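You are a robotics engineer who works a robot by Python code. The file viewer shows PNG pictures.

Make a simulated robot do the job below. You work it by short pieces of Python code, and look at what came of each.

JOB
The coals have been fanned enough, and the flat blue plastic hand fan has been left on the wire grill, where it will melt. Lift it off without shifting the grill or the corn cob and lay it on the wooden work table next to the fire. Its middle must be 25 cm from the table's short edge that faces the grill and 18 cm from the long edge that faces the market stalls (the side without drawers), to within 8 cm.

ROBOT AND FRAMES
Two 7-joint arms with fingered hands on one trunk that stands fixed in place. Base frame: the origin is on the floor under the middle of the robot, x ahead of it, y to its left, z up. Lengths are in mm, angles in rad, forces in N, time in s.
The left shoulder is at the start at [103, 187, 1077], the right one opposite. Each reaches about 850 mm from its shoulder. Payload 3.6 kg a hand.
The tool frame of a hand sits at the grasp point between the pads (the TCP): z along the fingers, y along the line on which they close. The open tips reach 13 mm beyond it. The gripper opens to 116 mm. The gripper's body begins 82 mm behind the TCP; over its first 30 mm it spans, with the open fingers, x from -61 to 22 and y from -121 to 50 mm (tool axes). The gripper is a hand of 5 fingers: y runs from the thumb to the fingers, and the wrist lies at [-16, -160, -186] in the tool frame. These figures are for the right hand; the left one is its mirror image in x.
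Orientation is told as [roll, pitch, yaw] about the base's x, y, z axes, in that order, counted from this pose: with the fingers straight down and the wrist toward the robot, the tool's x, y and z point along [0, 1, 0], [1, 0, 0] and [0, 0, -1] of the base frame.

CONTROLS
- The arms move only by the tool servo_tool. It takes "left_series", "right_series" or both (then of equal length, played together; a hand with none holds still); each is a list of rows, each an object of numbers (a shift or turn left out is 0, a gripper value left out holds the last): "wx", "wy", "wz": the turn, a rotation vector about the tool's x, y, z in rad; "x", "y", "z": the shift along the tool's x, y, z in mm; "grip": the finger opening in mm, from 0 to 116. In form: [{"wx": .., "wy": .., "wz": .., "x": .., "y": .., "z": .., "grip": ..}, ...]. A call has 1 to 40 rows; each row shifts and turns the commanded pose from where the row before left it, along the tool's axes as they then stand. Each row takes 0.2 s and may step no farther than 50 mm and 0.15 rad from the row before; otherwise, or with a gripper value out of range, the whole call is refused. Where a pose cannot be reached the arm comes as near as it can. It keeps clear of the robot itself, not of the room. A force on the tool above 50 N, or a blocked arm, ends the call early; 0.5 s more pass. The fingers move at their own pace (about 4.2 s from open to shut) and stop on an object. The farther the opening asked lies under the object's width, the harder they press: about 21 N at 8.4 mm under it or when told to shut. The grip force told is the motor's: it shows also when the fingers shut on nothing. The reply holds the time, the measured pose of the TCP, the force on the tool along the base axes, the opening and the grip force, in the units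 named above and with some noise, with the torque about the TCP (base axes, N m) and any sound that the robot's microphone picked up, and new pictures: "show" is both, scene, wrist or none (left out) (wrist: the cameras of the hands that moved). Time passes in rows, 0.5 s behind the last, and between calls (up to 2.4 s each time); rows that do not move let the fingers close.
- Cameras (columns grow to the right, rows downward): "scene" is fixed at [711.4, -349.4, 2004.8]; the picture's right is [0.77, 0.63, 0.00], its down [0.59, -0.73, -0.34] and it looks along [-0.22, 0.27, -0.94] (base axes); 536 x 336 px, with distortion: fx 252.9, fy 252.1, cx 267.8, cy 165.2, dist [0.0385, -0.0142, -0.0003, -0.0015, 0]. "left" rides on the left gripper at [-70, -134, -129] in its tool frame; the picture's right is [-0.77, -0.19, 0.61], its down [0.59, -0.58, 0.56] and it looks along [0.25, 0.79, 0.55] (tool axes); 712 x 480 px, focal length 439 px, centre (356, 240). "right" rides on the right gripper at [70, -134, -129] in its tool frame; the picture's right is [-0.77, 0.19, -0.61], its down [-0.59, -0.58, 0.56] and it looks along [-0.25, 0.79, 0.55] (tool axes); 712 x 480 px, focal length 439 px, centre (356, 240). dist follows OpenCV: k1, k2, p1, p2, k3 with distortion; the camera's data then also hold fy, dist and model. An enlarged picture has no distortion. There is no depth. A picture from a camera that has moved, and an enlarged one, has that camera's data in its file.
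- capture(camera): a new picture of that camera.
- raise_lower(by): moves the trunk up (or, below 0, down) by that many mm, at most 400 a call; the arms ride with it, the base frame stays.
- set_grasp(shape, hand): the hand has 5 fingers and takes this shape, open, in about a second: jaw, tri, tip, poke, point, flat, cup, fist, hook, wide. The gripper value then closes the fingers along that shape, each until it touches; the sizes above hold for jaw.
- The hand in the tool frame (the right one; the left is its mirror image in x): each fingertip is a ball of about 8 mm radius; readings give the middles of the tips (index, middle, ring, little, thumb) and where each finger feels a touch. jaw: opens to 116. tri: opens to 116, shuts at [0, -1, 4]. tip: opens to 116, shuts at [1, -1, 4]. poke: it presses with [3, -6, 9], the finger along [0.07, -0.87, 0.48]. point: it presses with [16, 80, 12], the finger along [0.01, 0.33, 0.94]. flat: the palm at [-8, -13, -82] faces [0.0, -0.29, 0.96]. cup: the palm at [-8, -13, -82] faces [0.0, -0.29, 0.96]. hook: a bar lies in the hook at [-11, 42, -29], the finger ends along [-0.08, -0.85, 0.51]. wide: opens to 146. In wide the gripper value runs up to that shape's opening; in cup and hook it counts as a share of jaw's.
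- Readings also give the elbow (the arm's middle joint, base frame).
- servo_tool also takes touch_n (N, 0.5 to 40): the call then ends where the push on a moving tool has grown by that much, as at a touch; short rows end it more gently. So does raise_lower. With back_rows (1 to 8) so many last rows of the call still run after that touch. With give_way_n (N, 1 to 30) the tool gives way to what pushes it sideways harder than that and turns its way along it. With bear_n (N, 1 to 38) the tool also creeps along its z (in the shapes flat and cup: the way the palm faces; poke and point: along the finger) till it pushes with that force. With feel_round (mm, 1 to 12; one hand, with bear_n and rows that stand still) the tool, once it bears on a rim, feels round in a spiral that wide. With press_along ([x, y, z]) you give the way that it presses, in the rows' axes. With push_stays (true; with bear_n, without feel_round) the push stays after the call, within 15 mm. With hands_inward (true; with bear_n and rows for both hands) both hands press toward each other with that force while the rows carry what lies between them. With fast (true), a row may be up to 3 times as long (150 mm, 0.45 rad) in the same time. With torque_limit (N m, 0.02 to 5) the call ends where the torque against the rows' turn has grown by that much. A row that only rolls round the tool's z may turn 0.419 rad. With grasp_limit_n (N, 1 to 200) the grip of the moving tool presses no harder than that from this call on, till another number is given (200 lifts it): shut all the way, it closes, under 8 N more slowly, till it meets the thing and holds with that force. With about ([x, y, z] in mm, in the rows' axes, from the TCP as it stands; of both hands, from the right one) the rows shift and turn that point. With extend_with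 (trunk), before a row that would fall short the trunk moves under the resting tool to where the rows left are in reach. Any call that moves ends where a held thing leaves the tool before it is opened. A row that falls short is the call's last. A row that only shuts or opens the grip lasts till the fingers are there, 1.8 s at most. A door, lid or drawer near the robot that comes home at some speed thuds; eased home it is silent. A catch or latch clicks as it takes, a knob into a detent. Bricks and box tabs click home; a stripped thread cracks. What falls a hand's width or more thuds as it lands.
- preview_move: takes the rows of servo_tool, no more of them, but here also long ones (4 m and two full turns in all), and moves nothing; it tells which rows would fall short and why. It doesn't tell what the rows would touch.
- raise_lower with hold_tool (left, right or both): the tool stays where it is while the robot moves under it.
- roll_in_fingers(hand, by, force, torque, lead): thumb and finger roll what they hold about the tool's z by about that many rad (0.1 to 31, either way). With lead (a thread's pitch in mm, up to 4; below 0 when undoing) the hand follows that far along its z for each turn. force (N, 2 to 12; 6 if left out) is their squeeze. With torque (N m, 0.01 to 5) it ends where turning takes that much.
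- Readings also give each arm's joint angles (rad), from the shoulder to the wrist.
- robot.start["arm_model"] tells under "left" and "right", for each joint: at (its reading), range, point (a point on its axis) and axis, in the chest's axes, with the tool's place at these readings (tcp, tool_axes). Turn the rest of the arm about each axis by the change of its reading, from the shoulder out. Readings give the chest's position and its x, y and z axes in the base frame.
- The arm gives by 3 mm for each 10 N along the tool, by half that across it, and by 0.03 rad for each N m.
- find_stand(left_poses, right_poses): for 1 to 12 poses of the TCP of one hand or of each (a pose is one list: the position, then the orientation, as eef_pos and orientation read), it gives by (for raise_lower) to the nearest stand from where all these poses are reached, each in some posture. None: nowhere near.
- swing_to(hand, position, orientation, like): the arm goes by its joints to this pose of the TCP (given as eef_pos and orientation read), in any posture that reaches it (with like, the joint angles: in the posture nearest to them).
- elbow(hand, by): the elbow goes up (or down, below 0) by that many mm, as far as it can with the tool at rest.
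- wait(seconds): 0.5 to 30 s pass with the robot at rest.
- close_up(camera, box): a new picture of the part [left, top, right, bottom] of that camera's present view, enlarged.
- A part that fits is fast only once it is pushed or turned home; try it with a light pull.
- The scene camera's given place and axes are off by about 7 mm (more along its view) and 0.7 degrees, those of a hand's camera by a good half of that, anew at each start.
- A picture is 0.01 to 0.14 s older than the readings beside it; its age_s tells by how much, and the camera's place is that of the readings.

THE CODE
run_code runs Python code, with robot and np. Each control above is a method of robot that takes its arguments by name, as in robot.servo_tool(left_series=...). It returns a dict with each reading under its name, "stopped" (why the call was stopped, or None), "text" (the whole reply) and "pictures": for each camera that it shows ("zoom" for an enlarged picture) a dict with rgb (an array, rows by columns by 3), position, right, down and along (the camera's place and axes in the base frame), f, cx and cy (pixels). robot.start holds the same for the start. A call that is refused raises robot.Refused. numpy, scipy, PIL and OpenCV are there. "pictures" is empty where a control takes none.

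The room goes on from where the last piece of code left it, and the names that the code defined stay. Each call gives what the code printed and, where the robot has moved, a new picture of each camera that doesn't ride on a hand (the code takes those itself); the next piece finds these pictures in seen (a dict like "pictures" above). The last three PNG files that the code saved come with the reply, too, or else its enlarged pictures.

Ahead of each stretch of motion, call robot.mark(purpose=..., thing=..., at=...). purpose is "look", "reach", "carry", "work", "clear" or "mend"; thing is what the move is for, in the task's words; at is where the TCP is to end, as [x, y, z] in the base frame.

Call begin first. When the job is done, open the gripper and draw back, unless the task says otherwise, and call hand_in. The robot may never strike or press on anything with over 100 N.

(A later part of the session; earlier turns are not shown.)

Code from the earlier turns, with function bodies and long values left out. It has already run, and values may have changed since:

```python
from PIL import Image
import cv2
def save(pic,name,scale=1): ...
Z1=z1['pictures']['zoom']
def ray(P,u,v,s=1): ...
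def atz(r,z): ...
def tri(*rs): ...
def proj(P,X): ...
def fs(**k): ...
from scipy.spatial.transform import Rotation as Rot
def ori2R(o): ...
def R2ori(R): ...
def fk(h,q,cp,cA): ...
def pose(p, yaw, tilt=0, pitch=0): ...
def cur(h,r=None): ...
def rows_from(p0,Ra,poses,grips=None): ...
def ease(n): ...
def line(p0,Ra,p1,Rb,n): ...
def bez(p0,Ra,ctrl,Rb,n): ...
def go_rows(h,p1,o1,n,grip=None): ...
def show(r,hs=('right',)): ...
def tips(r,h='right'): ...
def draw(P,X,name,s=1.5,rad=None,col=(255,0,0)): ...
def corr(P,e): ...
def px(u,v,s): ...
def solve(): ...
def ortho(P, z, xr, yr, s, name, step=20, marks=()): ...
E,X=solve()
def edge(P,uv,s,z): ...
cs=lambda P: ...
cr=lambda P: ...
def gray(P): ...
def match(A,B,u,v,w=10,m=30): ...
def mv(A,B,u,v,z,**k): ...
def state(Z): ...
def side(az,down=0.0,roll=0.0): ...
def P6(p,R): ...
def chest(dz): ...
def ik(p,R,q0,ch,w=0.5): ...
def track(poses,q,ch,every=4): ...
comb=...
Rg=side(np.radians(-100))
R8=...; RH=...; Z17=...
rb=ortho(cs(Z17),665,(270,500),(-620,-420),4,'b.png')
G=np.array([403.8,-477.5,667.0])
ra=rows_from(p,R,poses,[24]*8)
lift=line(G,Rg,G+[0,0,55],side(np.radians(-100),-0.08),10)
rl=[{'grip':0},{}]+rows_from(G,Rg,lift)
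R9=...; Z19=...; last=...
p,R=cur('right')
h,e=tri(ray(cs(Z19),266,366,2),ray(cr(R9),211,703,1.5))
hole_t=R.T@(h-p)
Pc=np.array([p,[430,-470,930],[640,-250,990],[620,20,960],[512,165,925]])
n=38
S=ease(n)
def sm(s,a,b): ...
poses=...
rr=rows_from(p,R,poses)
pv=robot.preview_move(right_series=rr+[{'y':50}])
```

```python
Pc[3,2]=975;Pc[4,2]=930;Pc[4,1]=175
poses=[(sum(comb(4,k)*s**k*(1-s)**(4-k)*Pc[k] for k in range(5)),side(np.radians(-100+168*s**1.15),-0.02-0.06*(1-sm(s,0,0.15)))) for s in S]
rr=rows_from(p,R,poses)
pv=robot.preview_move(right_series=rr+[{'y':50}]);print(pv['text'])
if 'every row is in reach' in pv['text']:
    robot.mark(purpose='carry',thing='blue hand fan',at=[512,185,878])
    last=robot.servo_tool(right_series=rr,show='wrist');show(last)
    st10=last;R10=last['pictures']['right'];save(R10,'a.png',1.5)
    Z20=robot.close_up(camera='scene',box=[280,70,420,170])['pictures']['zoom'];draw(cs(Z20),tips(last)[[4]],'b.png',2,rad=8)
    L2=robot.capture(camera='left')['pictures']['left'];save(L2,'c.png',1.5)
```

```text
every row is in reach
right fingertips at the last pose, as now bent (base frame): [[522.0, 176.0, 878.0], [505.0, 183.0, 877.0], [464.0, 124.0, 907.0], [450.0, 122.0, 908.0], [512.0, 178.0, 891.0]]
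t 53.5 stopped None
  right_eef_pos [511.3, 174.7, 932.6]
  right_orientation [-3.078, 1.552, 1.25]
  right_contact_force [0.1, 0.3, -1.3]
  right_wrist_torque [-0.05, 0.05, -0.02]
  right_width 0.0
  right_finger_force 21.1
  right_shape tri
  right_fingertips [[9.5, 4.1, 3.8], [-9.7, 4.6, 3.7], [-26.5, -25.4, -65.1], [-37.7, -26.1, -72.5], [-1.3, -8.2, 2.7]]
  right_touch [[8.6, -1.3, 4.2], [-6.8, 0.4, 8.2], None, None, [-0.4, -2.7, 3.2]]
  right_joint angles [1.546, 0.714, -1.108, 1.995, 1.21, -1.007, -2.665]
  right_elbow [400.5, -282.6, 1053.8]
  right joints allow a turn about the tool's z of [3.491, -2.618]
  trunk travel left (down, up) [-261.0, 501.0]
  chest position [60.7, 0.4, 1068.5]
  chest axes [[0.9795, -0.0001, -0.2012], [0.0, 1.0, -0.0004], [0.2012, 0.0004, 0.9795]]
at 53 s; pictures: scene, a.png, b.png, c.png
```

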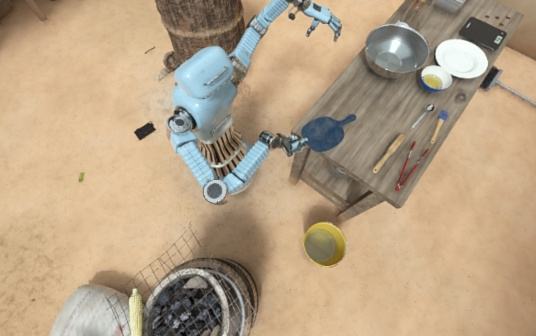

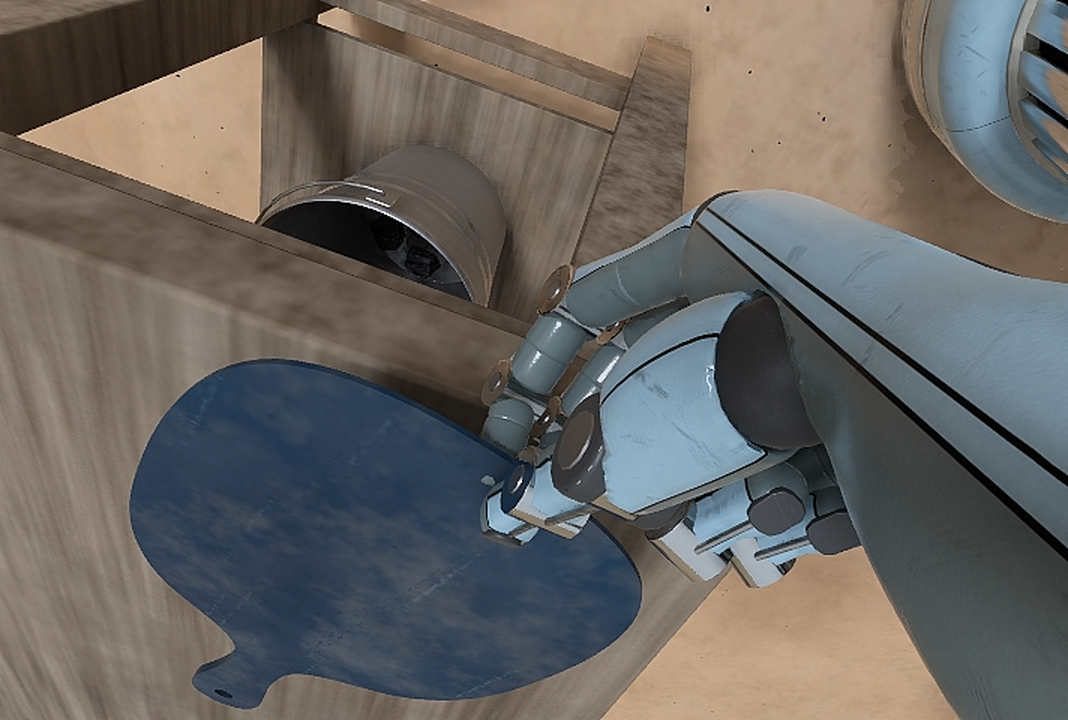

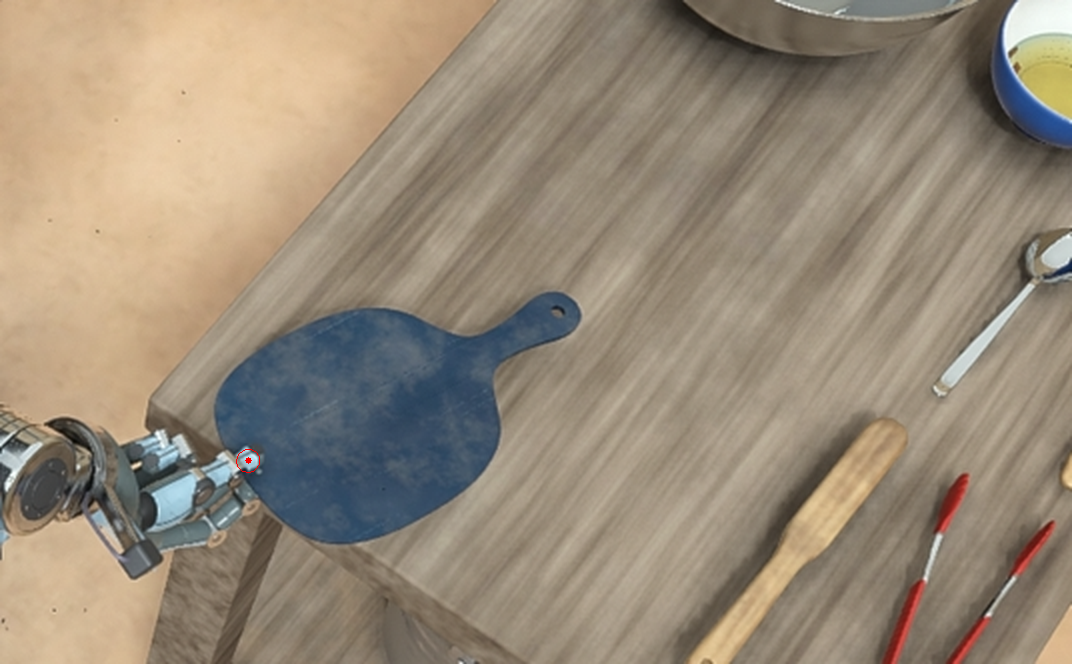

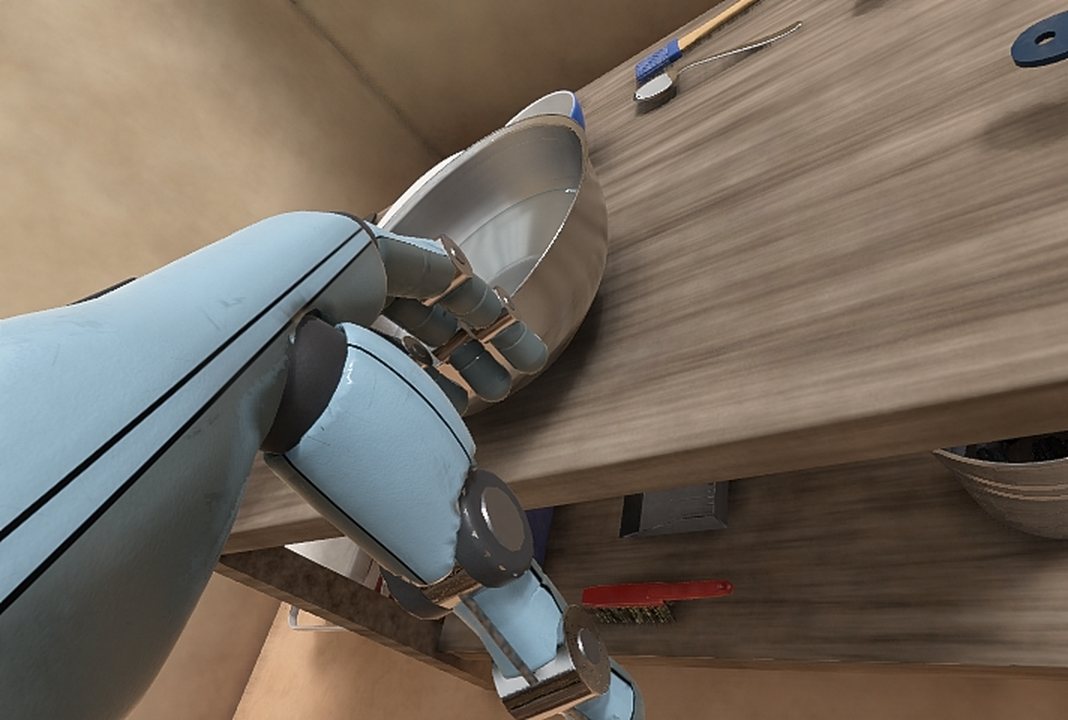

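```python
p,R=cur('right');cl=lambda P:corr(P,E['l'])
h,e=tri(ray(cs(Z20),558,312,2),ray(cr(R10),224,694,1.5),ray(cl(L2),1046,38,1.5));print('hole',h,e,R.T@(h-p))
for z in (866,870,874,878):
    print(z,'short: hand',edge(cr(R10),[(0,225),(200,297),(400,365)],1.5,z)[:,:2].round().tolist(),'scene',edge(cs(Z20),[(152,402),(200,438),(400,574),(515,656)],2,z)[:,:2].round().tolist())
    print('    long: hand',edge(cr(R10),[(604,718),(660,654),(722,584)],1.5,z)[:,:2].round().tolist(),'scene',edge(cs(Z20),[(150,398),(320,203),(496,2)],2,z)[:,:2].round().tolist())
print(tips(last))
```

```text
hole [615.295 433.512 921.381] [1.3, 1.7, 1.0] [ -0.63   16.449 278.664]
866 short: hand [[741.0, 213.0], [656.0, 213.0], [570.0, 212.0]] scene [[411.0, 209.0], [458.0, 207.0], [639.0, 210.0], [740.0, 209.0]]
    long: hand [[402.0, 433.0], [401.0, 347.0], [400.0, 274.0]] scene [[408.0, 211.0], [407.0, 438.0], [406.0, 697.0]]
870 short: hand [[737.0, 209.0], [653.0, 210.0], [569.0, 208.0]] scene [[412.0, 207.0], [459.0, 205.0], [639.0, 208.0], [739.0, 207.0]]
    long: hand [[405.0, 425.0], [404.0, 340.0], [403.0, 269.0]] scene [[409.0, 209.0], [408.0, 435.0], [407.0, 693.0]]
874 short: hand [[732.0, 205.0], [650.0, 206.0], [568.0, 204.0]] scene [[413.0, 205.0], [460.0, 203.0], [639.0, 206.0], [739.0, 205.0]]
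    long: hand [[407.0, 417.0], [406.0, 334.0], [405.0, 264.0]] scene [[410.0, 207.0], [409.0, 432.0], [408.0, 690.0]]
878 short: hand [[728.0, 202.0], [648.0, 202.0], [567.0, 201.0]] scene [[414.0, 203.0], [460.0, 201.0], [640.0, 204.0], [739.0, 203.0]]
    long: hand [[409.0, 409.0], [409.0, 327.0], [408.0, 259.0]] scene [[411.0, 205.0], [410.0, 430.0], [409.0, 686.0]]
[[521.556 174.733 928.561]
 [503.722 181.849 928.082]
 [462.175 123.845 956.806]
 [449.013 121.174 957.381]
 [511.059 177.544 940.851]]
at 53 s; pictures: none, as the robot has not moved
```

```python
p,R=cur('right');Rp=side(np.radians(68),-0.035)
poses=bez(p,R,[[512,184,905],[512,184,874]],Rp,14)
last=robot.servo_tool(right_series=rows_from(p,R,poses),touch_n=2.5,show='wrist');show(last);print(tips(last))
R11=last['pictures']['right'];save(R11,'a.png',1.5)
Z21=robot.close_up(camera='scene',box=[280,70,420,170])['pictures']['zoom'];save(Z21,'b.png',2)
L3=robot.capture(camera='left')['pictures']['left'];save(L3,'c.png',1.5)
```

```text
t 56.9 stopped stopped in row 14 (right hand): the force on the tool changed by as much as was asked; the commanded pose now lies on the row's line, as far along as the tool got
  right_eef_pos [511.8, 184.5, 878.7]
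  right_orientation [-3.137, 1.534, 1.189]
  right_contact_force [-0.2, 0.5, -0.4]
  right_wrist_torque [-0.07, 0.03, 0.0]
  right_width 0.0
  right_finger_force 20.8
  right_shape tri
  right_fingertips [[9.5, 4.1, 3.8], [-9.8, 5.1, 3.0], [-26.5, -25.4, -65.1], [-37.7, -26.1, -72.5], [-1.3, -8.2, 2.7]]
  right_touch [[9.5, -1.2, 3.9], [-7.7, -1.3, 8.5], None, None, [-0.5, -3.2, 2.9]]
  right_joint angles [1.452, 0.661, -1.18, 1.969, 1.058, -0.934, -2.648]
  right_elbow [399.1, -274.3, 1018.9]
  right joints allow a turn about the tool's z of [0.524, -2.793]
  trunk travel left (down, up) [-261.0, 502.0]
  chest position [60.7, 0.4, 1068.4]
  chest axes [[0.9796, 0.0, -0.2012], [-0.0001, 1.0, -0.0003], [0.2012, 0.0004, 0.9796]]
  stopped in row 14 (right hand) the force on the tool changed by as much as was asked; the commanded pose now lies on the row's line, as far along as the tool got
[[522.087 184.577 874.741]
 [503.922 191.144 873.715]
 [462.389 133.36  901.692]
 [449.219 130.706 902.122]
 [511.5   187.209 886.994]]
at 57 s; pictures: scene, a.png, b.png, c.png
```

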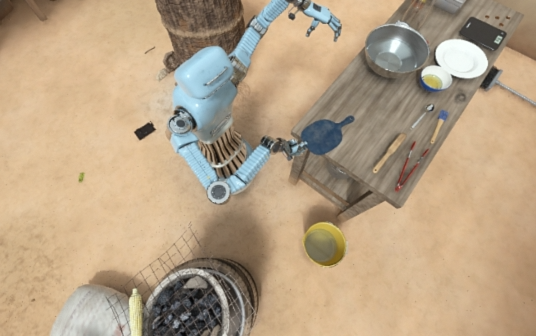

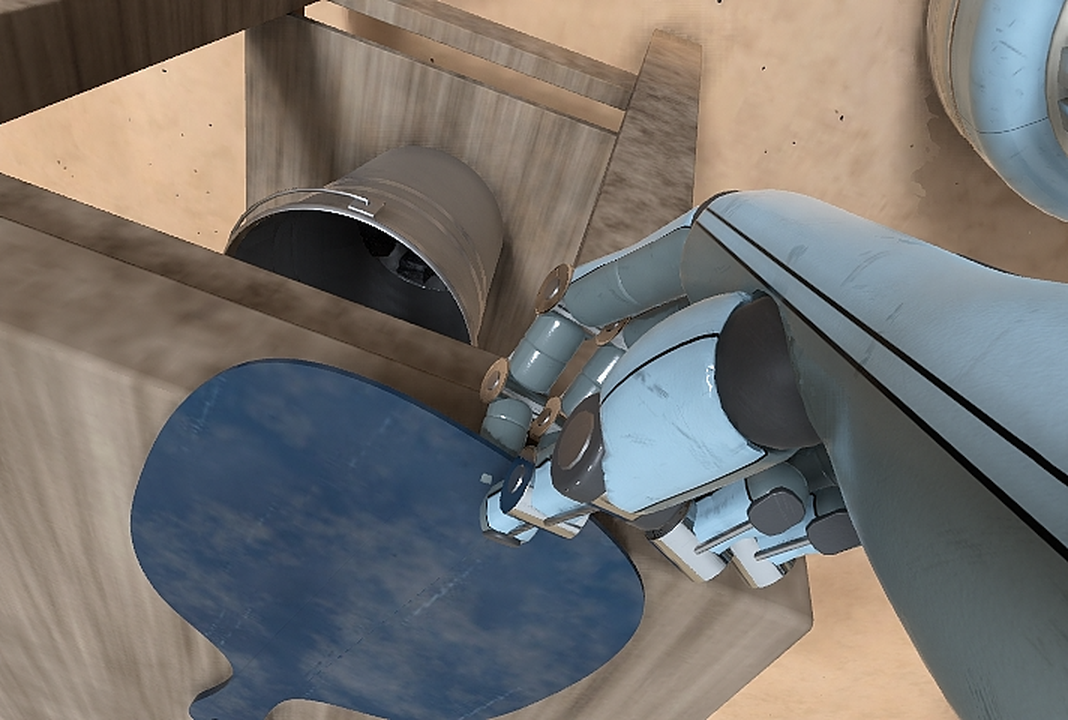

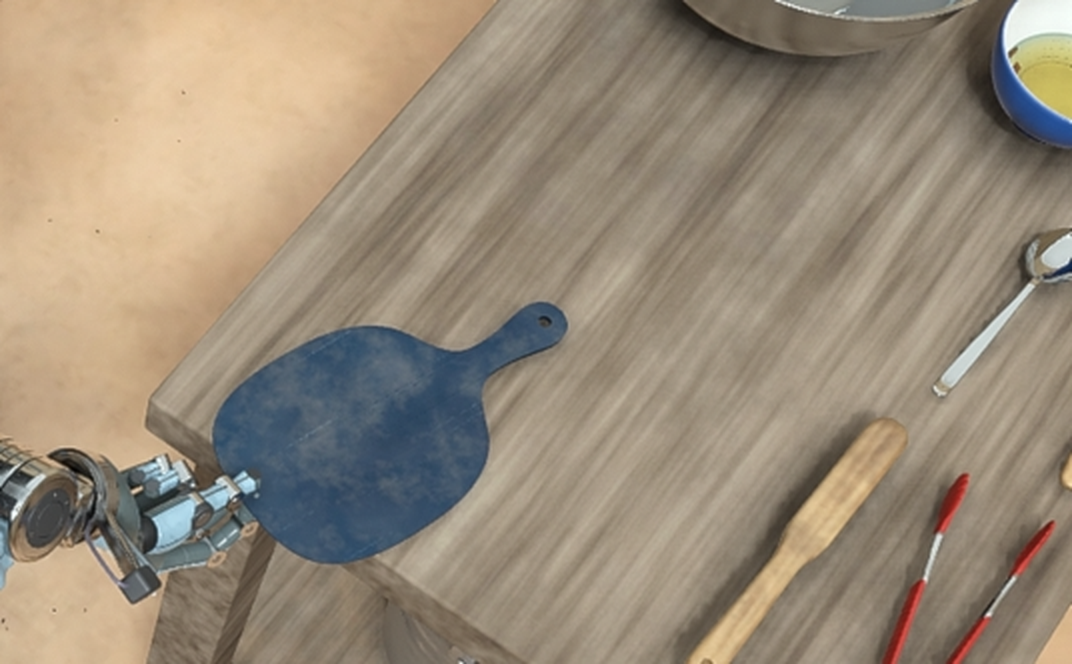

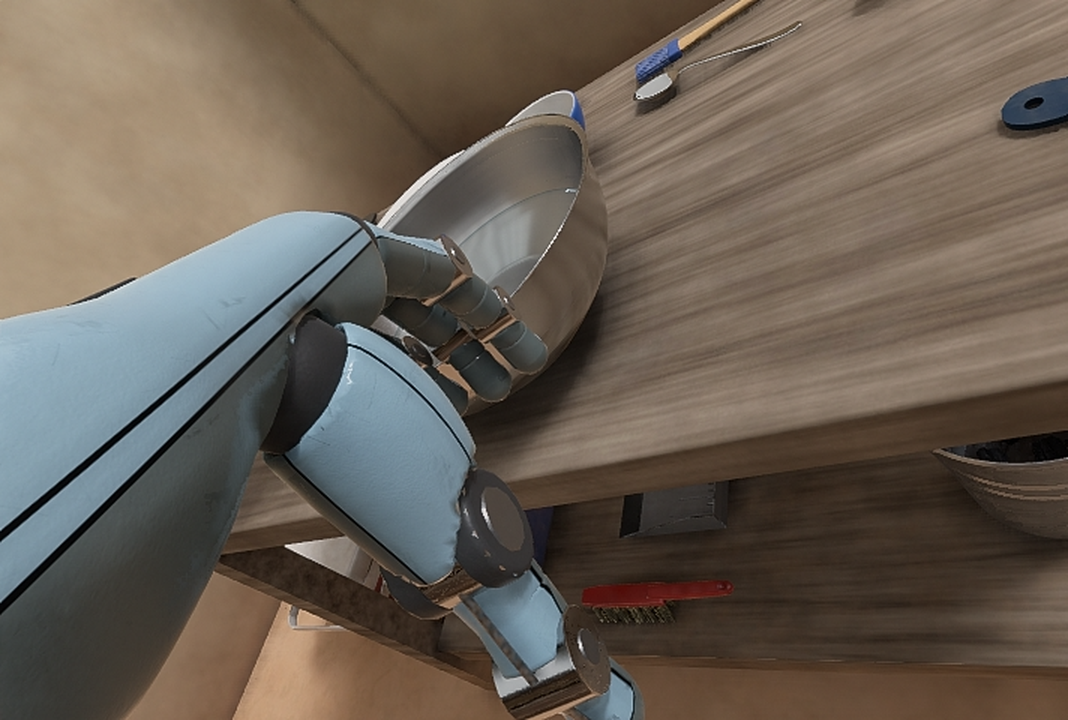

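```python
def fanpose(Z,z=878,name='o.png'):
    xr=(380,800);yr=(120,700);s=2
    raw=ortho(cs(Z),z,xr,yr,s,name,step=50)
    m=(raw[...,2].astype(int)>raw[...,0].astype(int)+8).astype(np.uint8)
    m&=(raw.astype(int).sum(-1)<420).astype(np.uint8)
    m=cv2.morphologyEx(cv2.morphologyEx(m,cv2.MORPH_CLOSE,np.ones((5,5))),cv2.MORPH_OPEN,cv2.getStructuringElement(cv2.MORPH_ELLIPSE,(31,31)))
    n,lab,stt,cen=cv2.connectedComponentsWithStats(m);k=1+np.argmax(stt[1:,4])
    ii,jj=np.nonzero(lab==k);Q=np.c_[xr[1]-ii/s,yr[1]-jj/s];c=Q.mean(0)
    u=np.linalg.svd(Q-c,full_matrices=False)[2][0];u*=np.sign(u[1]);t=(Q-c)@u
    return dict(centroid=c,box=c+u*(t.min()+t.max())/2,u=u,length=t.max()-t.min(),area=len(Q)/s/s)
F=fanpose(Z21);print(F)
p,R=cur('right')
Rt=ori2R([0.0,0.08,0.85]);tipmid=np.array([0,55,5.])
press=np.array([*(F['centroid']-28*F['u']),878+8+14]);Pt=press-Rt@tipmid;print(press,Pt)
ax=np.array([0,0.743,0.669]);ax/=np.linalg.norm(ax)
Rroll=R@Rot.from_rotvec(ax*np.pi).as_matrix();wres=Rot.from_matrix(Rt@Rroll.T).as_rotvec();print(wres)
n=36;tt=np.arange(1,n+1)/n
v=np.clip(np.minimum((tt-0.14)/0.12,(1.0-tt)/0.15),0,1);sr=np.cumsum(v)/v.sum()
back=-R[:,2]*np.array([1,1,0])
Pc=np.array([p,p+back*130,p+back*70+[0,0,60],Pt+[0,-30,80],Pt+[0,0,40],Pt])
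v=np.clip(np.minimum(tt/0.1,(1.02-tt)/0.2),0,1);sp=np.cumsum(v)/v.sum()
poses=[(sum(comb(5,k)*s**k*(1-s)**(5-k)*Pc[k] for k in range(6)),Rot.from_rotvec(wres*r).as_matrix()@R@Rot.from_rotvec(ax*np.pi*r).as_matrix()) for s,r in zip(sp,sr)]
grips=[22 if i<18 else 92 for i in range(n)]
for i,(a,B) in enumerate(poses):
    g=min(92,22+max(0,i-17)*5.6)/2+8
    H=np.array([[10,g,5],[-10,g,5],[0,-g,4],[10,g*.7+35,-35],[-12,g*.7+35,-35],[-28,-5,-33],[-45,-5,-42],[-52,22,-50],[0,-82,-60],[70,-134,-129]])
    W=a+H@B.T
    dt=np.hypot(np.maximum(204.5-W[:,1],0),np.maximum(W[:,2]-879,0))-9
    df=np.hypot(np.maximum(-112-(W[:,:2]-F['centroid'])@F['u'],0),W[:,2]-878)-9
    if i%2==1: print(i,a.round(),round(sr[i],2),round(dt.min()),round(df.min()))
rr=[{'grip':22}]+rows_from(p,R,poses,grips)
print(max(np.linalg.norm([r['x'],r['y'],r['z']]) for r in rr[1:]),max(np.linalg.norm([r['wx'],r['wy'],r['wz']]) for r in rr[1:]))
D=np.array([*(np.array([589,454.5])-(F['centroid']+F['box'])/2),0]);print(D)
pv=robot.preview_move(right_series=rr+rows_from(Pt,Rt,[(Pt-[0,0,15],Rt),(Pt-[0,0,15]+D,Rt),(Pt+[0,0,15]+D,Rt)]));print(pv['text'])
```

```text
{'centroid': array([553.89 , 284.954]), 'box': array([562.926, 314.331]), 'u': array([0.294, 0.956]), 'length': np.float64(298.1310265736916), 'area': 32575.75}
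[545.658 258.191 900.   ] [509.739 217.303 909.379]
[-0.01   0.006 -0.334]
1 [506. 170. 879.] 0.0 17 10
3 [496. 145. 883.] 0.0 41 26
5 [489. 129. 890.] 0.01 57 41
7 [486. 121. 899.] 0.05 63 47
9 [485. 121. 910.] 0.13 63 48
11 [487. 126. 921.] 0.2 59 46
13 [490. 135. 931.] 0.28 51 45
15 [493. 146. 940.] 0.36 44 43
17 [497. 159. 947.] 0.43 41 40
19 [500. 172. 951.] 0.51 45 42
21 [504. 184. 952.] 0.59 42 43
23 [506. 195. 950.] 0.66 41 42
25 [508. 204. 945.] 0.74 38 39
27 [509. 211. 936.] 0.82 33 34
29 [510. 215. 926.] 0.89 25 26
31 [510. 217. 917.] 0.96 19 20
33 [510. 217. 912.] 0.99 14 15
35 [510. 217. 909.] 1.0 12 13
13.544141041613527 0.1301416317628503
[ 30.592 154.858   0.   ]
every row is in reach
right fingertips at the last pose, as now bent (base frame): [[536.0, 380.0, 921.0], [551.0, 368.0, 922.0], [547.0, 339.0, 992.0], [556.0, 331.0, 999.0], [535.0, 364.0, 923.0]]
at 57 s; pictures: scene, o.png
```

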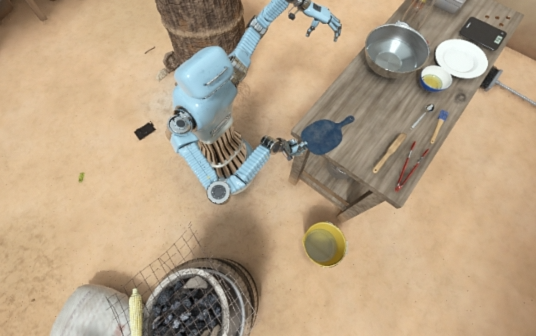

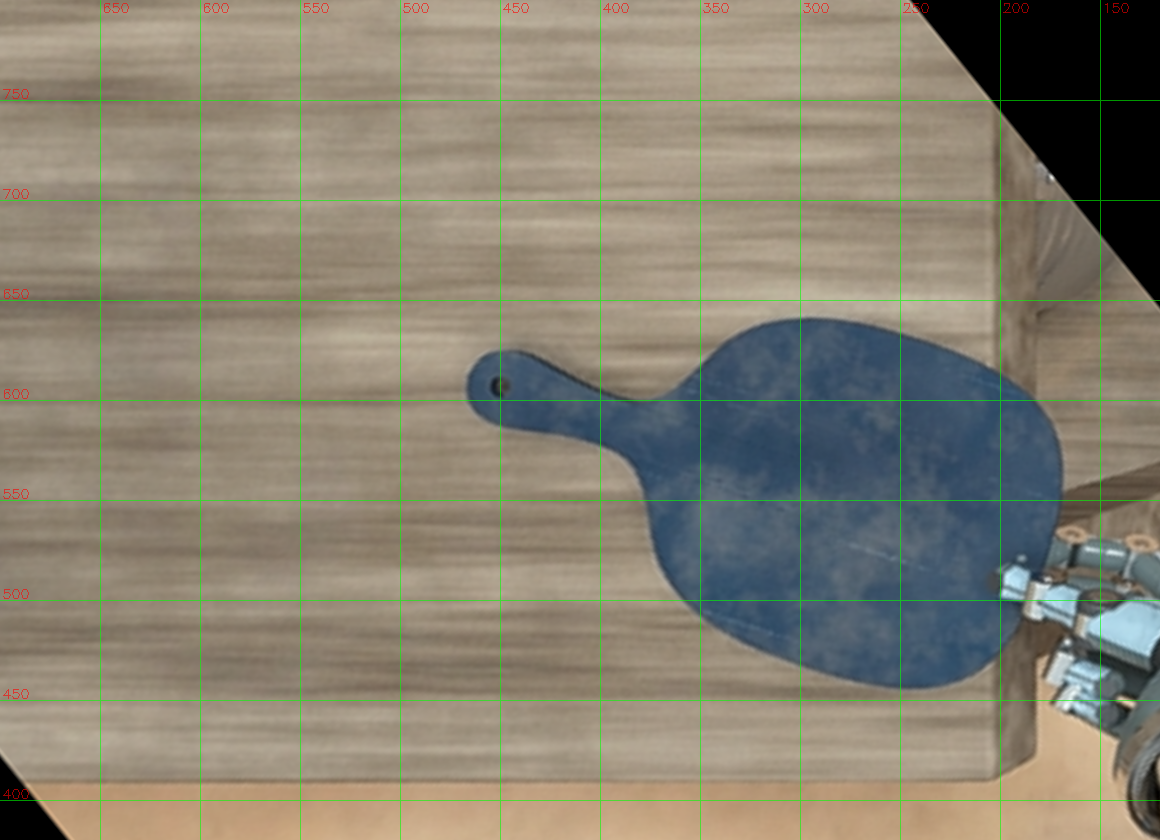

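```python
robot.mark(purpose='reach',thing='blue hand fan',at=[float(Pt[0]),float(Pt[1]),895.])
last=robot.servo_tool(right_series=rr,show='wrist');show(last);print(tips(last))
R12=last['pictures']['right'];save(R12,'a.png',1.5)
Z22=robot.close_up(camera='scene',box=[280,70,420,170])['pictures']['zoom'];save(Z22,'b.png',2)
```

```text
t 65.3 stopped None
  right_eef_pos [511.0, 216.7, 909.4]
  right_orientation [-0.002, 0.079, 0.848]
  right_contact_force [0.0, 0.0, -0.3]
  right_wrist_torque [0.0, -0.01, -0.01]
  right_width 91.7
  right_finger_force 0.1
  right_shape tri
  right_fingertips [[9.4, 53.8, 4.7], [-8.8, 53.7, 4.3], [-25.1, -25.7, -51.7], [-36.0, -28.4, -59.9], [-0.8, -53.3, 3.7]]
  right_joint angles [1.395, 0.222, -0.768, 1.735, 0.745, -1.494, 0.59]
  right_elbow [394.9, -156.0, 969.8]
  right joints allow a turn about the tool's z of [1.222, -1.222]
  trunk travel left (down, up) [-261.0, 502.0]
  chest position [60.7, 0.4, 1068.4]
  chest axes [[0.9795, 0.0, -0.2012], [-0.0001, 1.0, -0.0003], [0.2012, 0.0003, 0.9795]]
[[539.188 262.854 900.45 ]
 [552.793 250.767 900.893]
 [515.501 184.014 963.017]
 [522.312 175.283 971.426]
 [476.265 176.099 909.919]]
at 65 s; pictures: scene, a.png, b.png
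```

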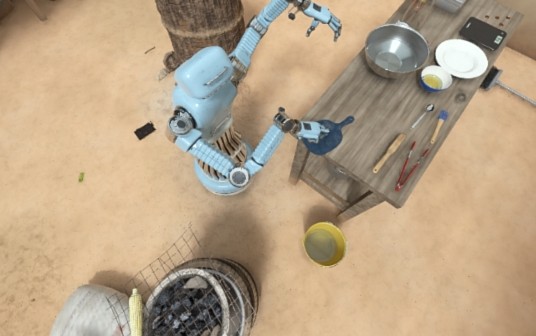

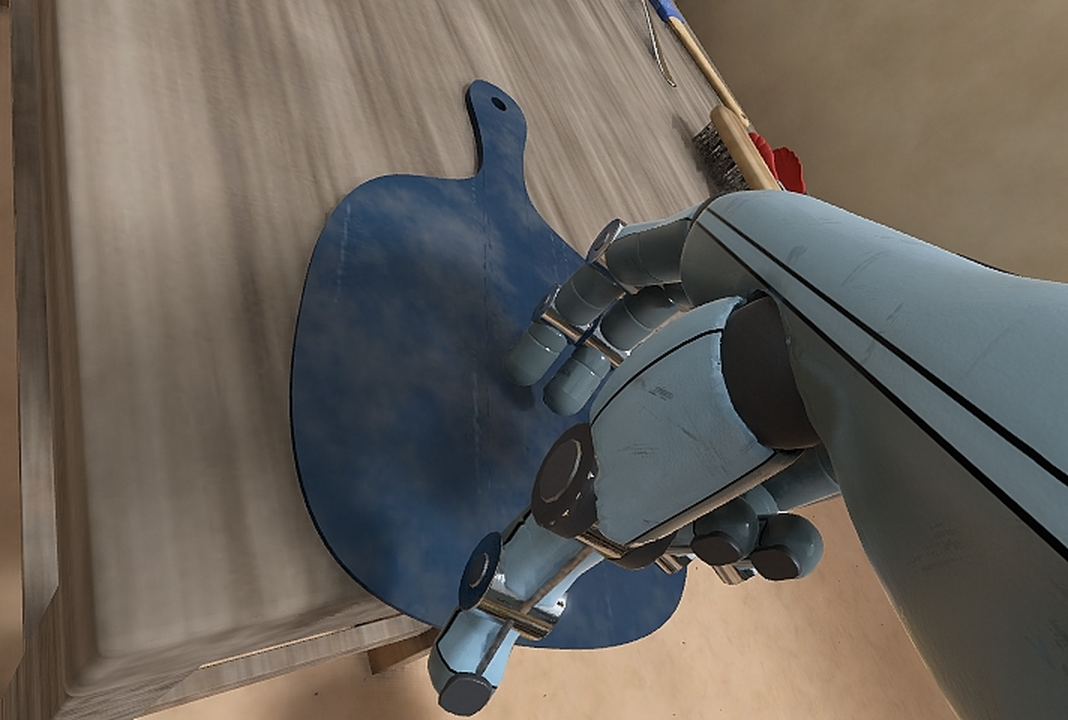

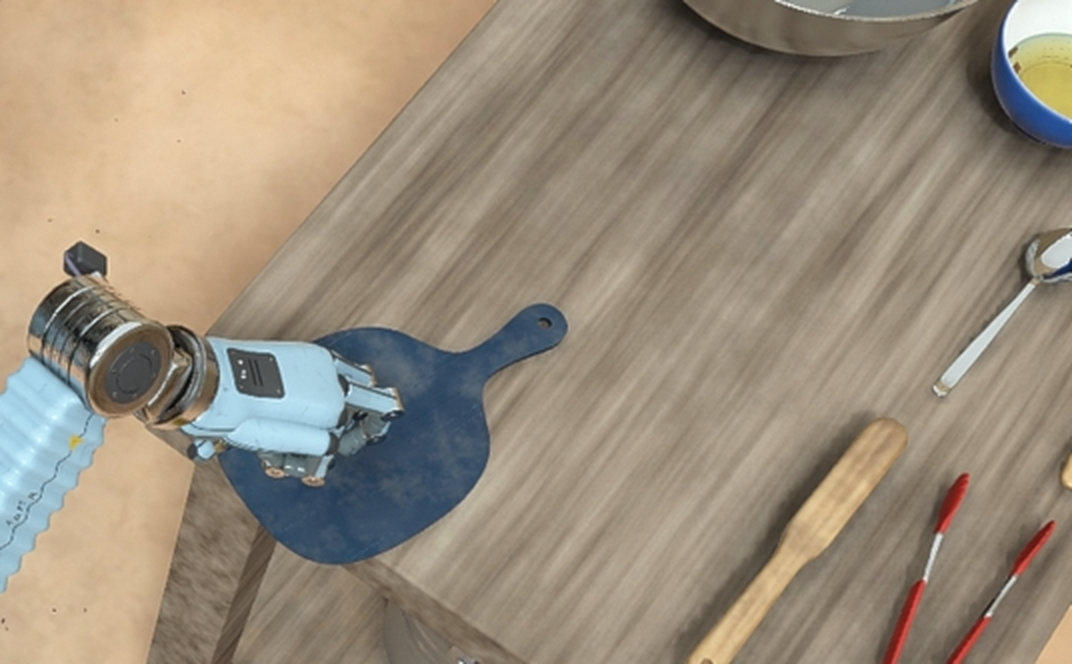

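```python
p,R=cur('right')
ps=[(p-[0,0,z],R) for z in (4,8,11,13,14.5,16,17.5,19,20.5)]
last=robot.servo_tool(right_series=rows_from(p,R,ps),touch_n=2.5);show(last);print(tips(last))
if last['stopped'] and tips(last)[0,2]<892:
    p,R=cur('right')
    robot.mark(purpose='work',thing='blue hand fan',at=[float(v) for v in p+D])
    last=robot.servo_tool(right_series=rows_from(p,R,line(p,R,p+D,R,18)),bear_n=3,press_along=[float(v) for v in R.T@np.array([0,0,-1.])],show='wrist');show(last);print(tips(last))
    R13=last['pictures']['right'];save(R13,'a.png',1.5)
    Z23=robot.close_up(camera='scene',box=[280,70,420,170])['pictures']['zoom'];save(Z23,'b.png',2)
    print(fanpose(Z23))
```

```text
t 66.6 stopped stopped in row 4 (right hand): the force on the tool changed by as much as was asked; the commanded pose now lies on the row's line, as far along as the tool got
  right_eef_pos [510.3, 216.3, 899.0]
  right_orientation [0.0, 0.077, 0.852]
  right_contact_force [1.0, 0.2, 0.6]
  right_wrist_torque [0.01, 0.03, 0.0]
  right_width 91.7
  right_finger_force 0.0
  right_shape tri
  right_fingertips [[9.4, 53.8, 4.7], [-9.6, 54.0, 3.9], [-25.1, -25.7, -51.7], [-36.0, -28.4, -59.9], [-0.8, -53.3, 3.7]]
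  right_touch [[13.9, 57.3, 13.7], None, None, None, None]
  right_joint angles [1.374, 0.223, -0.78, 1.742, 0.73, -1.478, 0.59]
  right_elbow [390.3, -156.9, 962.6]
  right joints allow a turn about the tool's z of [1.222, -1.222]
  trunk travel left (down, up) [-261.0, 502.0]
  chest position [60.6, 0.4, 1068.4]
  chest axes [[0.9796, -0.0001, -0.2011], [0.0, 1.0, -0.0004], [0.2011, 0.0004, 0.9796]]
  stopped in row 4 (right hand) the force on the tool changed by as much as was asked; the commanded pose now lies on the row's line, as far along as the tool got
[[538.309 262.587 890.175]
 [552.78  250.273 890.958]
 [514.936 183.481 952.524]
 [521.782 174.752 960.907]
 [475.722 175.564 899.411]]
t 70.6 stopped None
  right_eef_pos [541.3, 371.6, 899.6]
  right_orientation [0.0, 0.076, 0.85]
  right_contact_force [1.1, -0.3, 1.5]
  right_wrist_torque [0.03, -0.04, -0.04]
  right_width 90.7
  right_finger_force 0.1
  right_shape tri
  right_fingertips [[9.7, 52.6, 4.1], [-10.0, 54.0, 4.2], [-25.1, -25.7, -51.7], [-36.0, -28.4, -59.9], [-0.8, -53.3, 3.7]]
  right_touch [None, [-10.1, 54.3, 12.5], None, None, None]
  right_joint angles [1.681, -0.194, -0.778, 0.939, 0.693, -1.183, 0.468]
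  right_elbow [362.8, -11.3, 1028.2]
  right joints allow a turn about the tool's z of [0.175, -0.524]
  trunk travel left (down, up) [-261.0, 502.0]
  chest position [60.7, 0.6, 1068.4]
  chest axes [[0.9795, 0.0, -0.2012], [-0.0002, 1.0, -0.0006], [0.2012, 0.0006, 0.9795]]
[[568.422 417.171 891.518]
 [584.139 405.213 891.312]
 [545.835 338.731 953.102]
 [552.658 329.983 961.483]
 [506.64  330.933 899.958]]
{'centroid': array([594.665, 391.409]), 'box': array([607.253, 427.244]), 'u': array([0.331, 0.943]), 'length': np.float64(290.52329967338864), 'area': 23127.75}
at 71 s; pictures: scene, a.png, b.png, o.png
```

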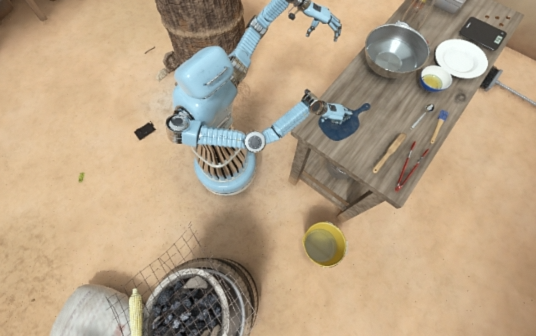

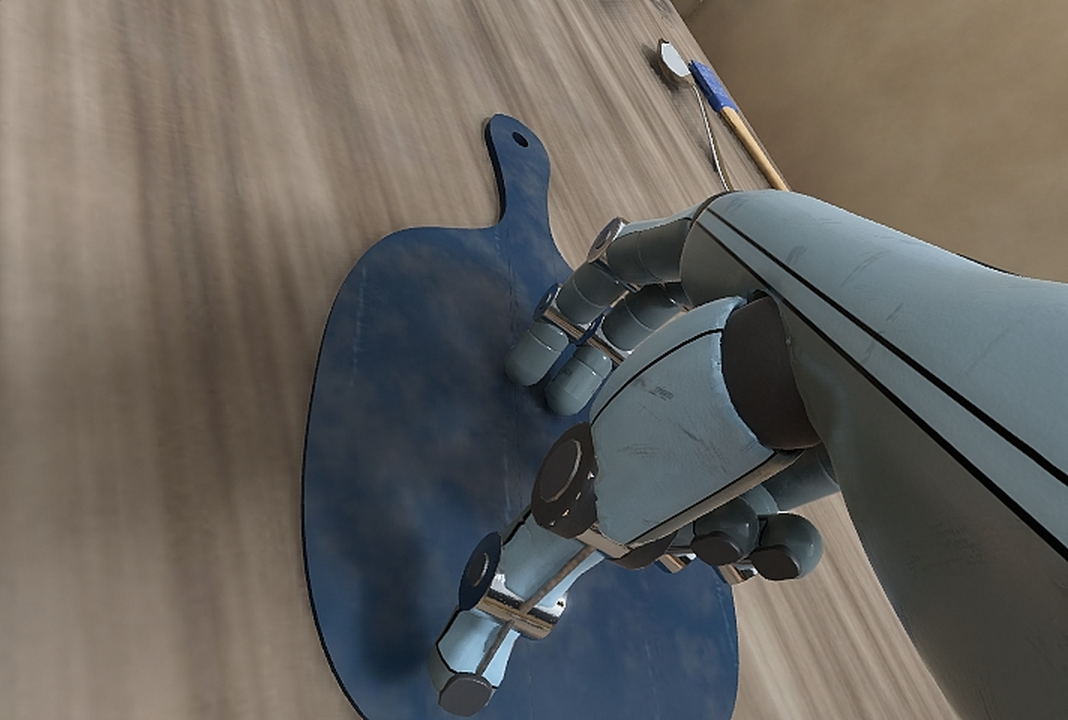

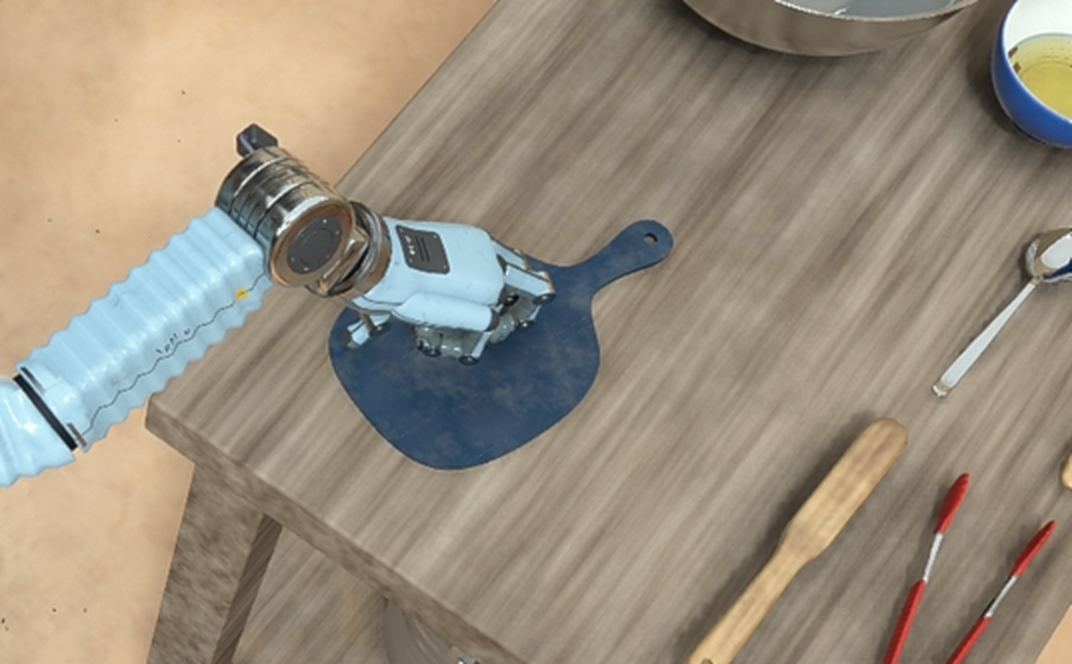

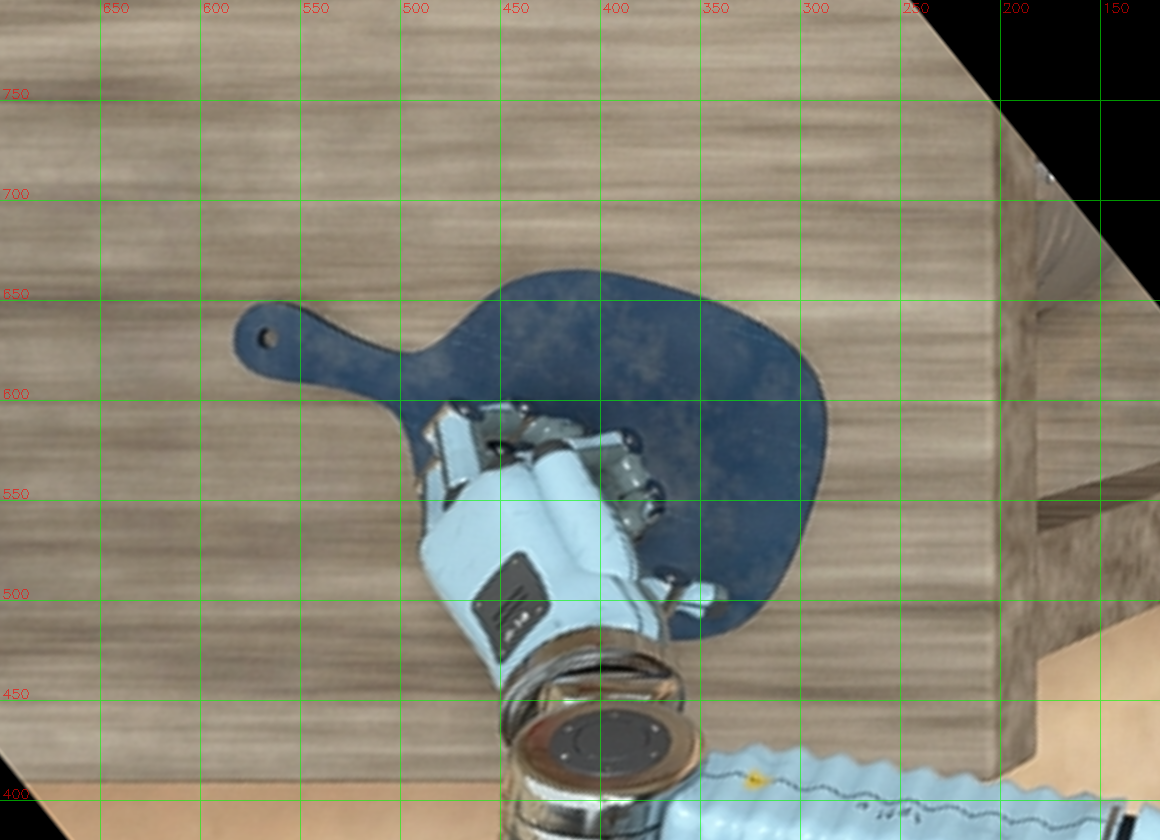

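```python
p,R=cur('right');tm=np.array([0,54,4.3])
R2_=ori2R([0.06,0.03,0.85]);p2=p+R@tm+[7,37,0]-R2_@tm
rr=rows_from(p,R,line(p,R,p2,R2_,9))
pv=robot.preview_move(right_series=rr+[{'z':-15}]);print(p2,pv['text'])
if 'every row is in reach' in pv['text']:
    robot.mark(purpose='work',thing='blue hand fan',at=[float(v) for v in p2])
    last=robot.servo_tool(right_series=rr,bear_n=4,press_along=[float(v) for v in R.T@np.array([0,0,-1.])]);show(last);print(tips(last))
    Z24=robot.close_up(camera='scene',box=[280,70,420,170])['pictures']['zoom']
    print(fanpose(Z24))
```

```text
[548.276 408.182 897.122] right hand would fall short: row 7, 8 (row 7: the arm would meet the robot's body; short by 4.0 mm and 0.0 rad; no clear posture reaches the last pose from here; it does with the tool turned by [0.262, 0.017, -0.017] rad about the base axes; with extend_with the robot looks for a place from which the rows are in reach)
right fingertips at the last pose, as now bent (base frame): [[577.0, 453.0, 908.0], [592.0, 441.0, 906.0], [555.0, 369.0, 964.0], [562.0, 360.0, 971.0], [513.0, 366.0, 910.0]]
at 71 s; pictures: scene
```

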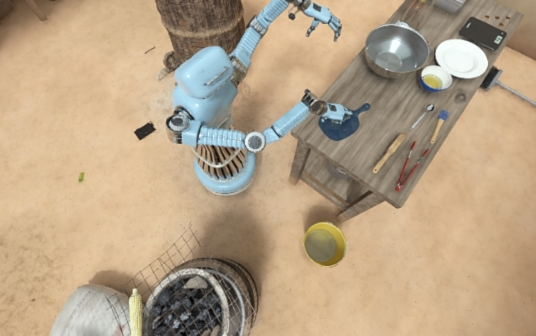

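```python
p,R=cur('right')
R2_=ori2R([0.13,0.03,0.85]);p2=p+R@tm+[6,30,0]-R2_@tm
rr=rows_from(p,R,line(p,R,p2,R2_,8))
pv=robot.preview_move(right_series=rr+[{'z':-15}]);print(p2,pv['text'])
if 'every row is in reach' in pv['text']:
    robot.mark(purpose='work',thing='blue hand fan',at=[float(v) for v in p2])
    last=robot.servo_tool(right_series=rr,bear_n=4,press_along=[float(v) for v in R.T@np.array([0,0,-1.])]);show(last);print(tips(last))
    Z24=robot.close_up(camera='scene',box=[280,70,420,170])['pictures']['zoom']
    print(fanpose(Z24))
Z25=robot.close_up(camera='scene',box=[110,216,290,336])['pictures']['zoom'];save(Z25,'b.png',2)
for nm,a,b,z in [('corner near',(481,69),(473,62),662),('corner far',(888,570),(865,579),662),('corner 3',(47,473),(31,452),662),('corn stem',(212,410),(180,403),685),('corn body',(215,460),(182,455),690)]:
    A=atz(ray(cs(Z1),*a,2),z);B=atz(ray(cs(Z25),*b,2),z);print(nm,A.round(),(B-A).round(1))
```

```text
[547.501 400.984 897.094] every row is in reach
right fingertips at the last pose, as now bent (base frame): [[577.0, 445.0, 908.0], [591.0, 433.0, 906.0], [557.0, 359.0, 961.0], [564.0, 349.0, 968.0], [513.0, 358.0, 910.0]]
t 72.7 stopped None
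  right_eef_pos [547.2, 400.8, 899.3]
  right_orientation [0.122, 0.02, 0.857]
  right_contact_force [-0.3, -0.5, 3.4]
  right_wrist_torque [0.13, -0.18, 0.01]
  right_width 92.1
  right_finger_force 0.1
  right_shape tri
  right_fingertips [[9.4, 53.4, 4.8], [-10.0, 55.1, 5.0], [-25.1, -25.7, -51.7], [-36.0, -28.4, -59.9], [-0.8, -53.3, 3.7]]
  right_touch [None, [-13.7, 54.9, 13.9], None, None, None]
  right_joint angles [1.695, -0.255, -0.71, 0.778, 0.738, -1.026, 0.424]
  right_elbow [350.6, 2.0, 1029.4]
  right joints allow a turn about the tool's z of [0.0, -0.175]
  trunk travel left (down, up) [-261.0, 502.0]
  chest position [60.4, 0.4, 1068.5]
  chest axes [[0.9796, 0.0001, -0.2008], [-0.0002, 1.0, -0.0004], [0.2008, 0.0004, 0.9796]]
[[574.613 447.592 894.612]
 [590.229 436.247 892.019]
 [554.597 361.677 948.065]
 [561.851 352.003 954.931]
 [512.522 360.237 896.597]]
{'centroid': array([599.043, 409.666]), 'box': array([612.243, 445.488]), 'u': array([0.346, 0.938]), 'length': np.float64(289.8481614051781), 'area': 22006.5}
corner near [ 297. -474.  662.] [-10.4  -0.2   0. ]
corner far [ 849. -550.  662.] [-10.7 -17.    0. ]
corner 3 [ 250. -944.  662.] [-23.3   1.6   0. ]
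corn stem [ 329. -815.  685.] [-25.1 -13.5   0. ]
corn body [ 361. -837.  690.] [-24.2 -14.9  -0. ]
at 73 s; pictures: scene, o.png, b.png
```

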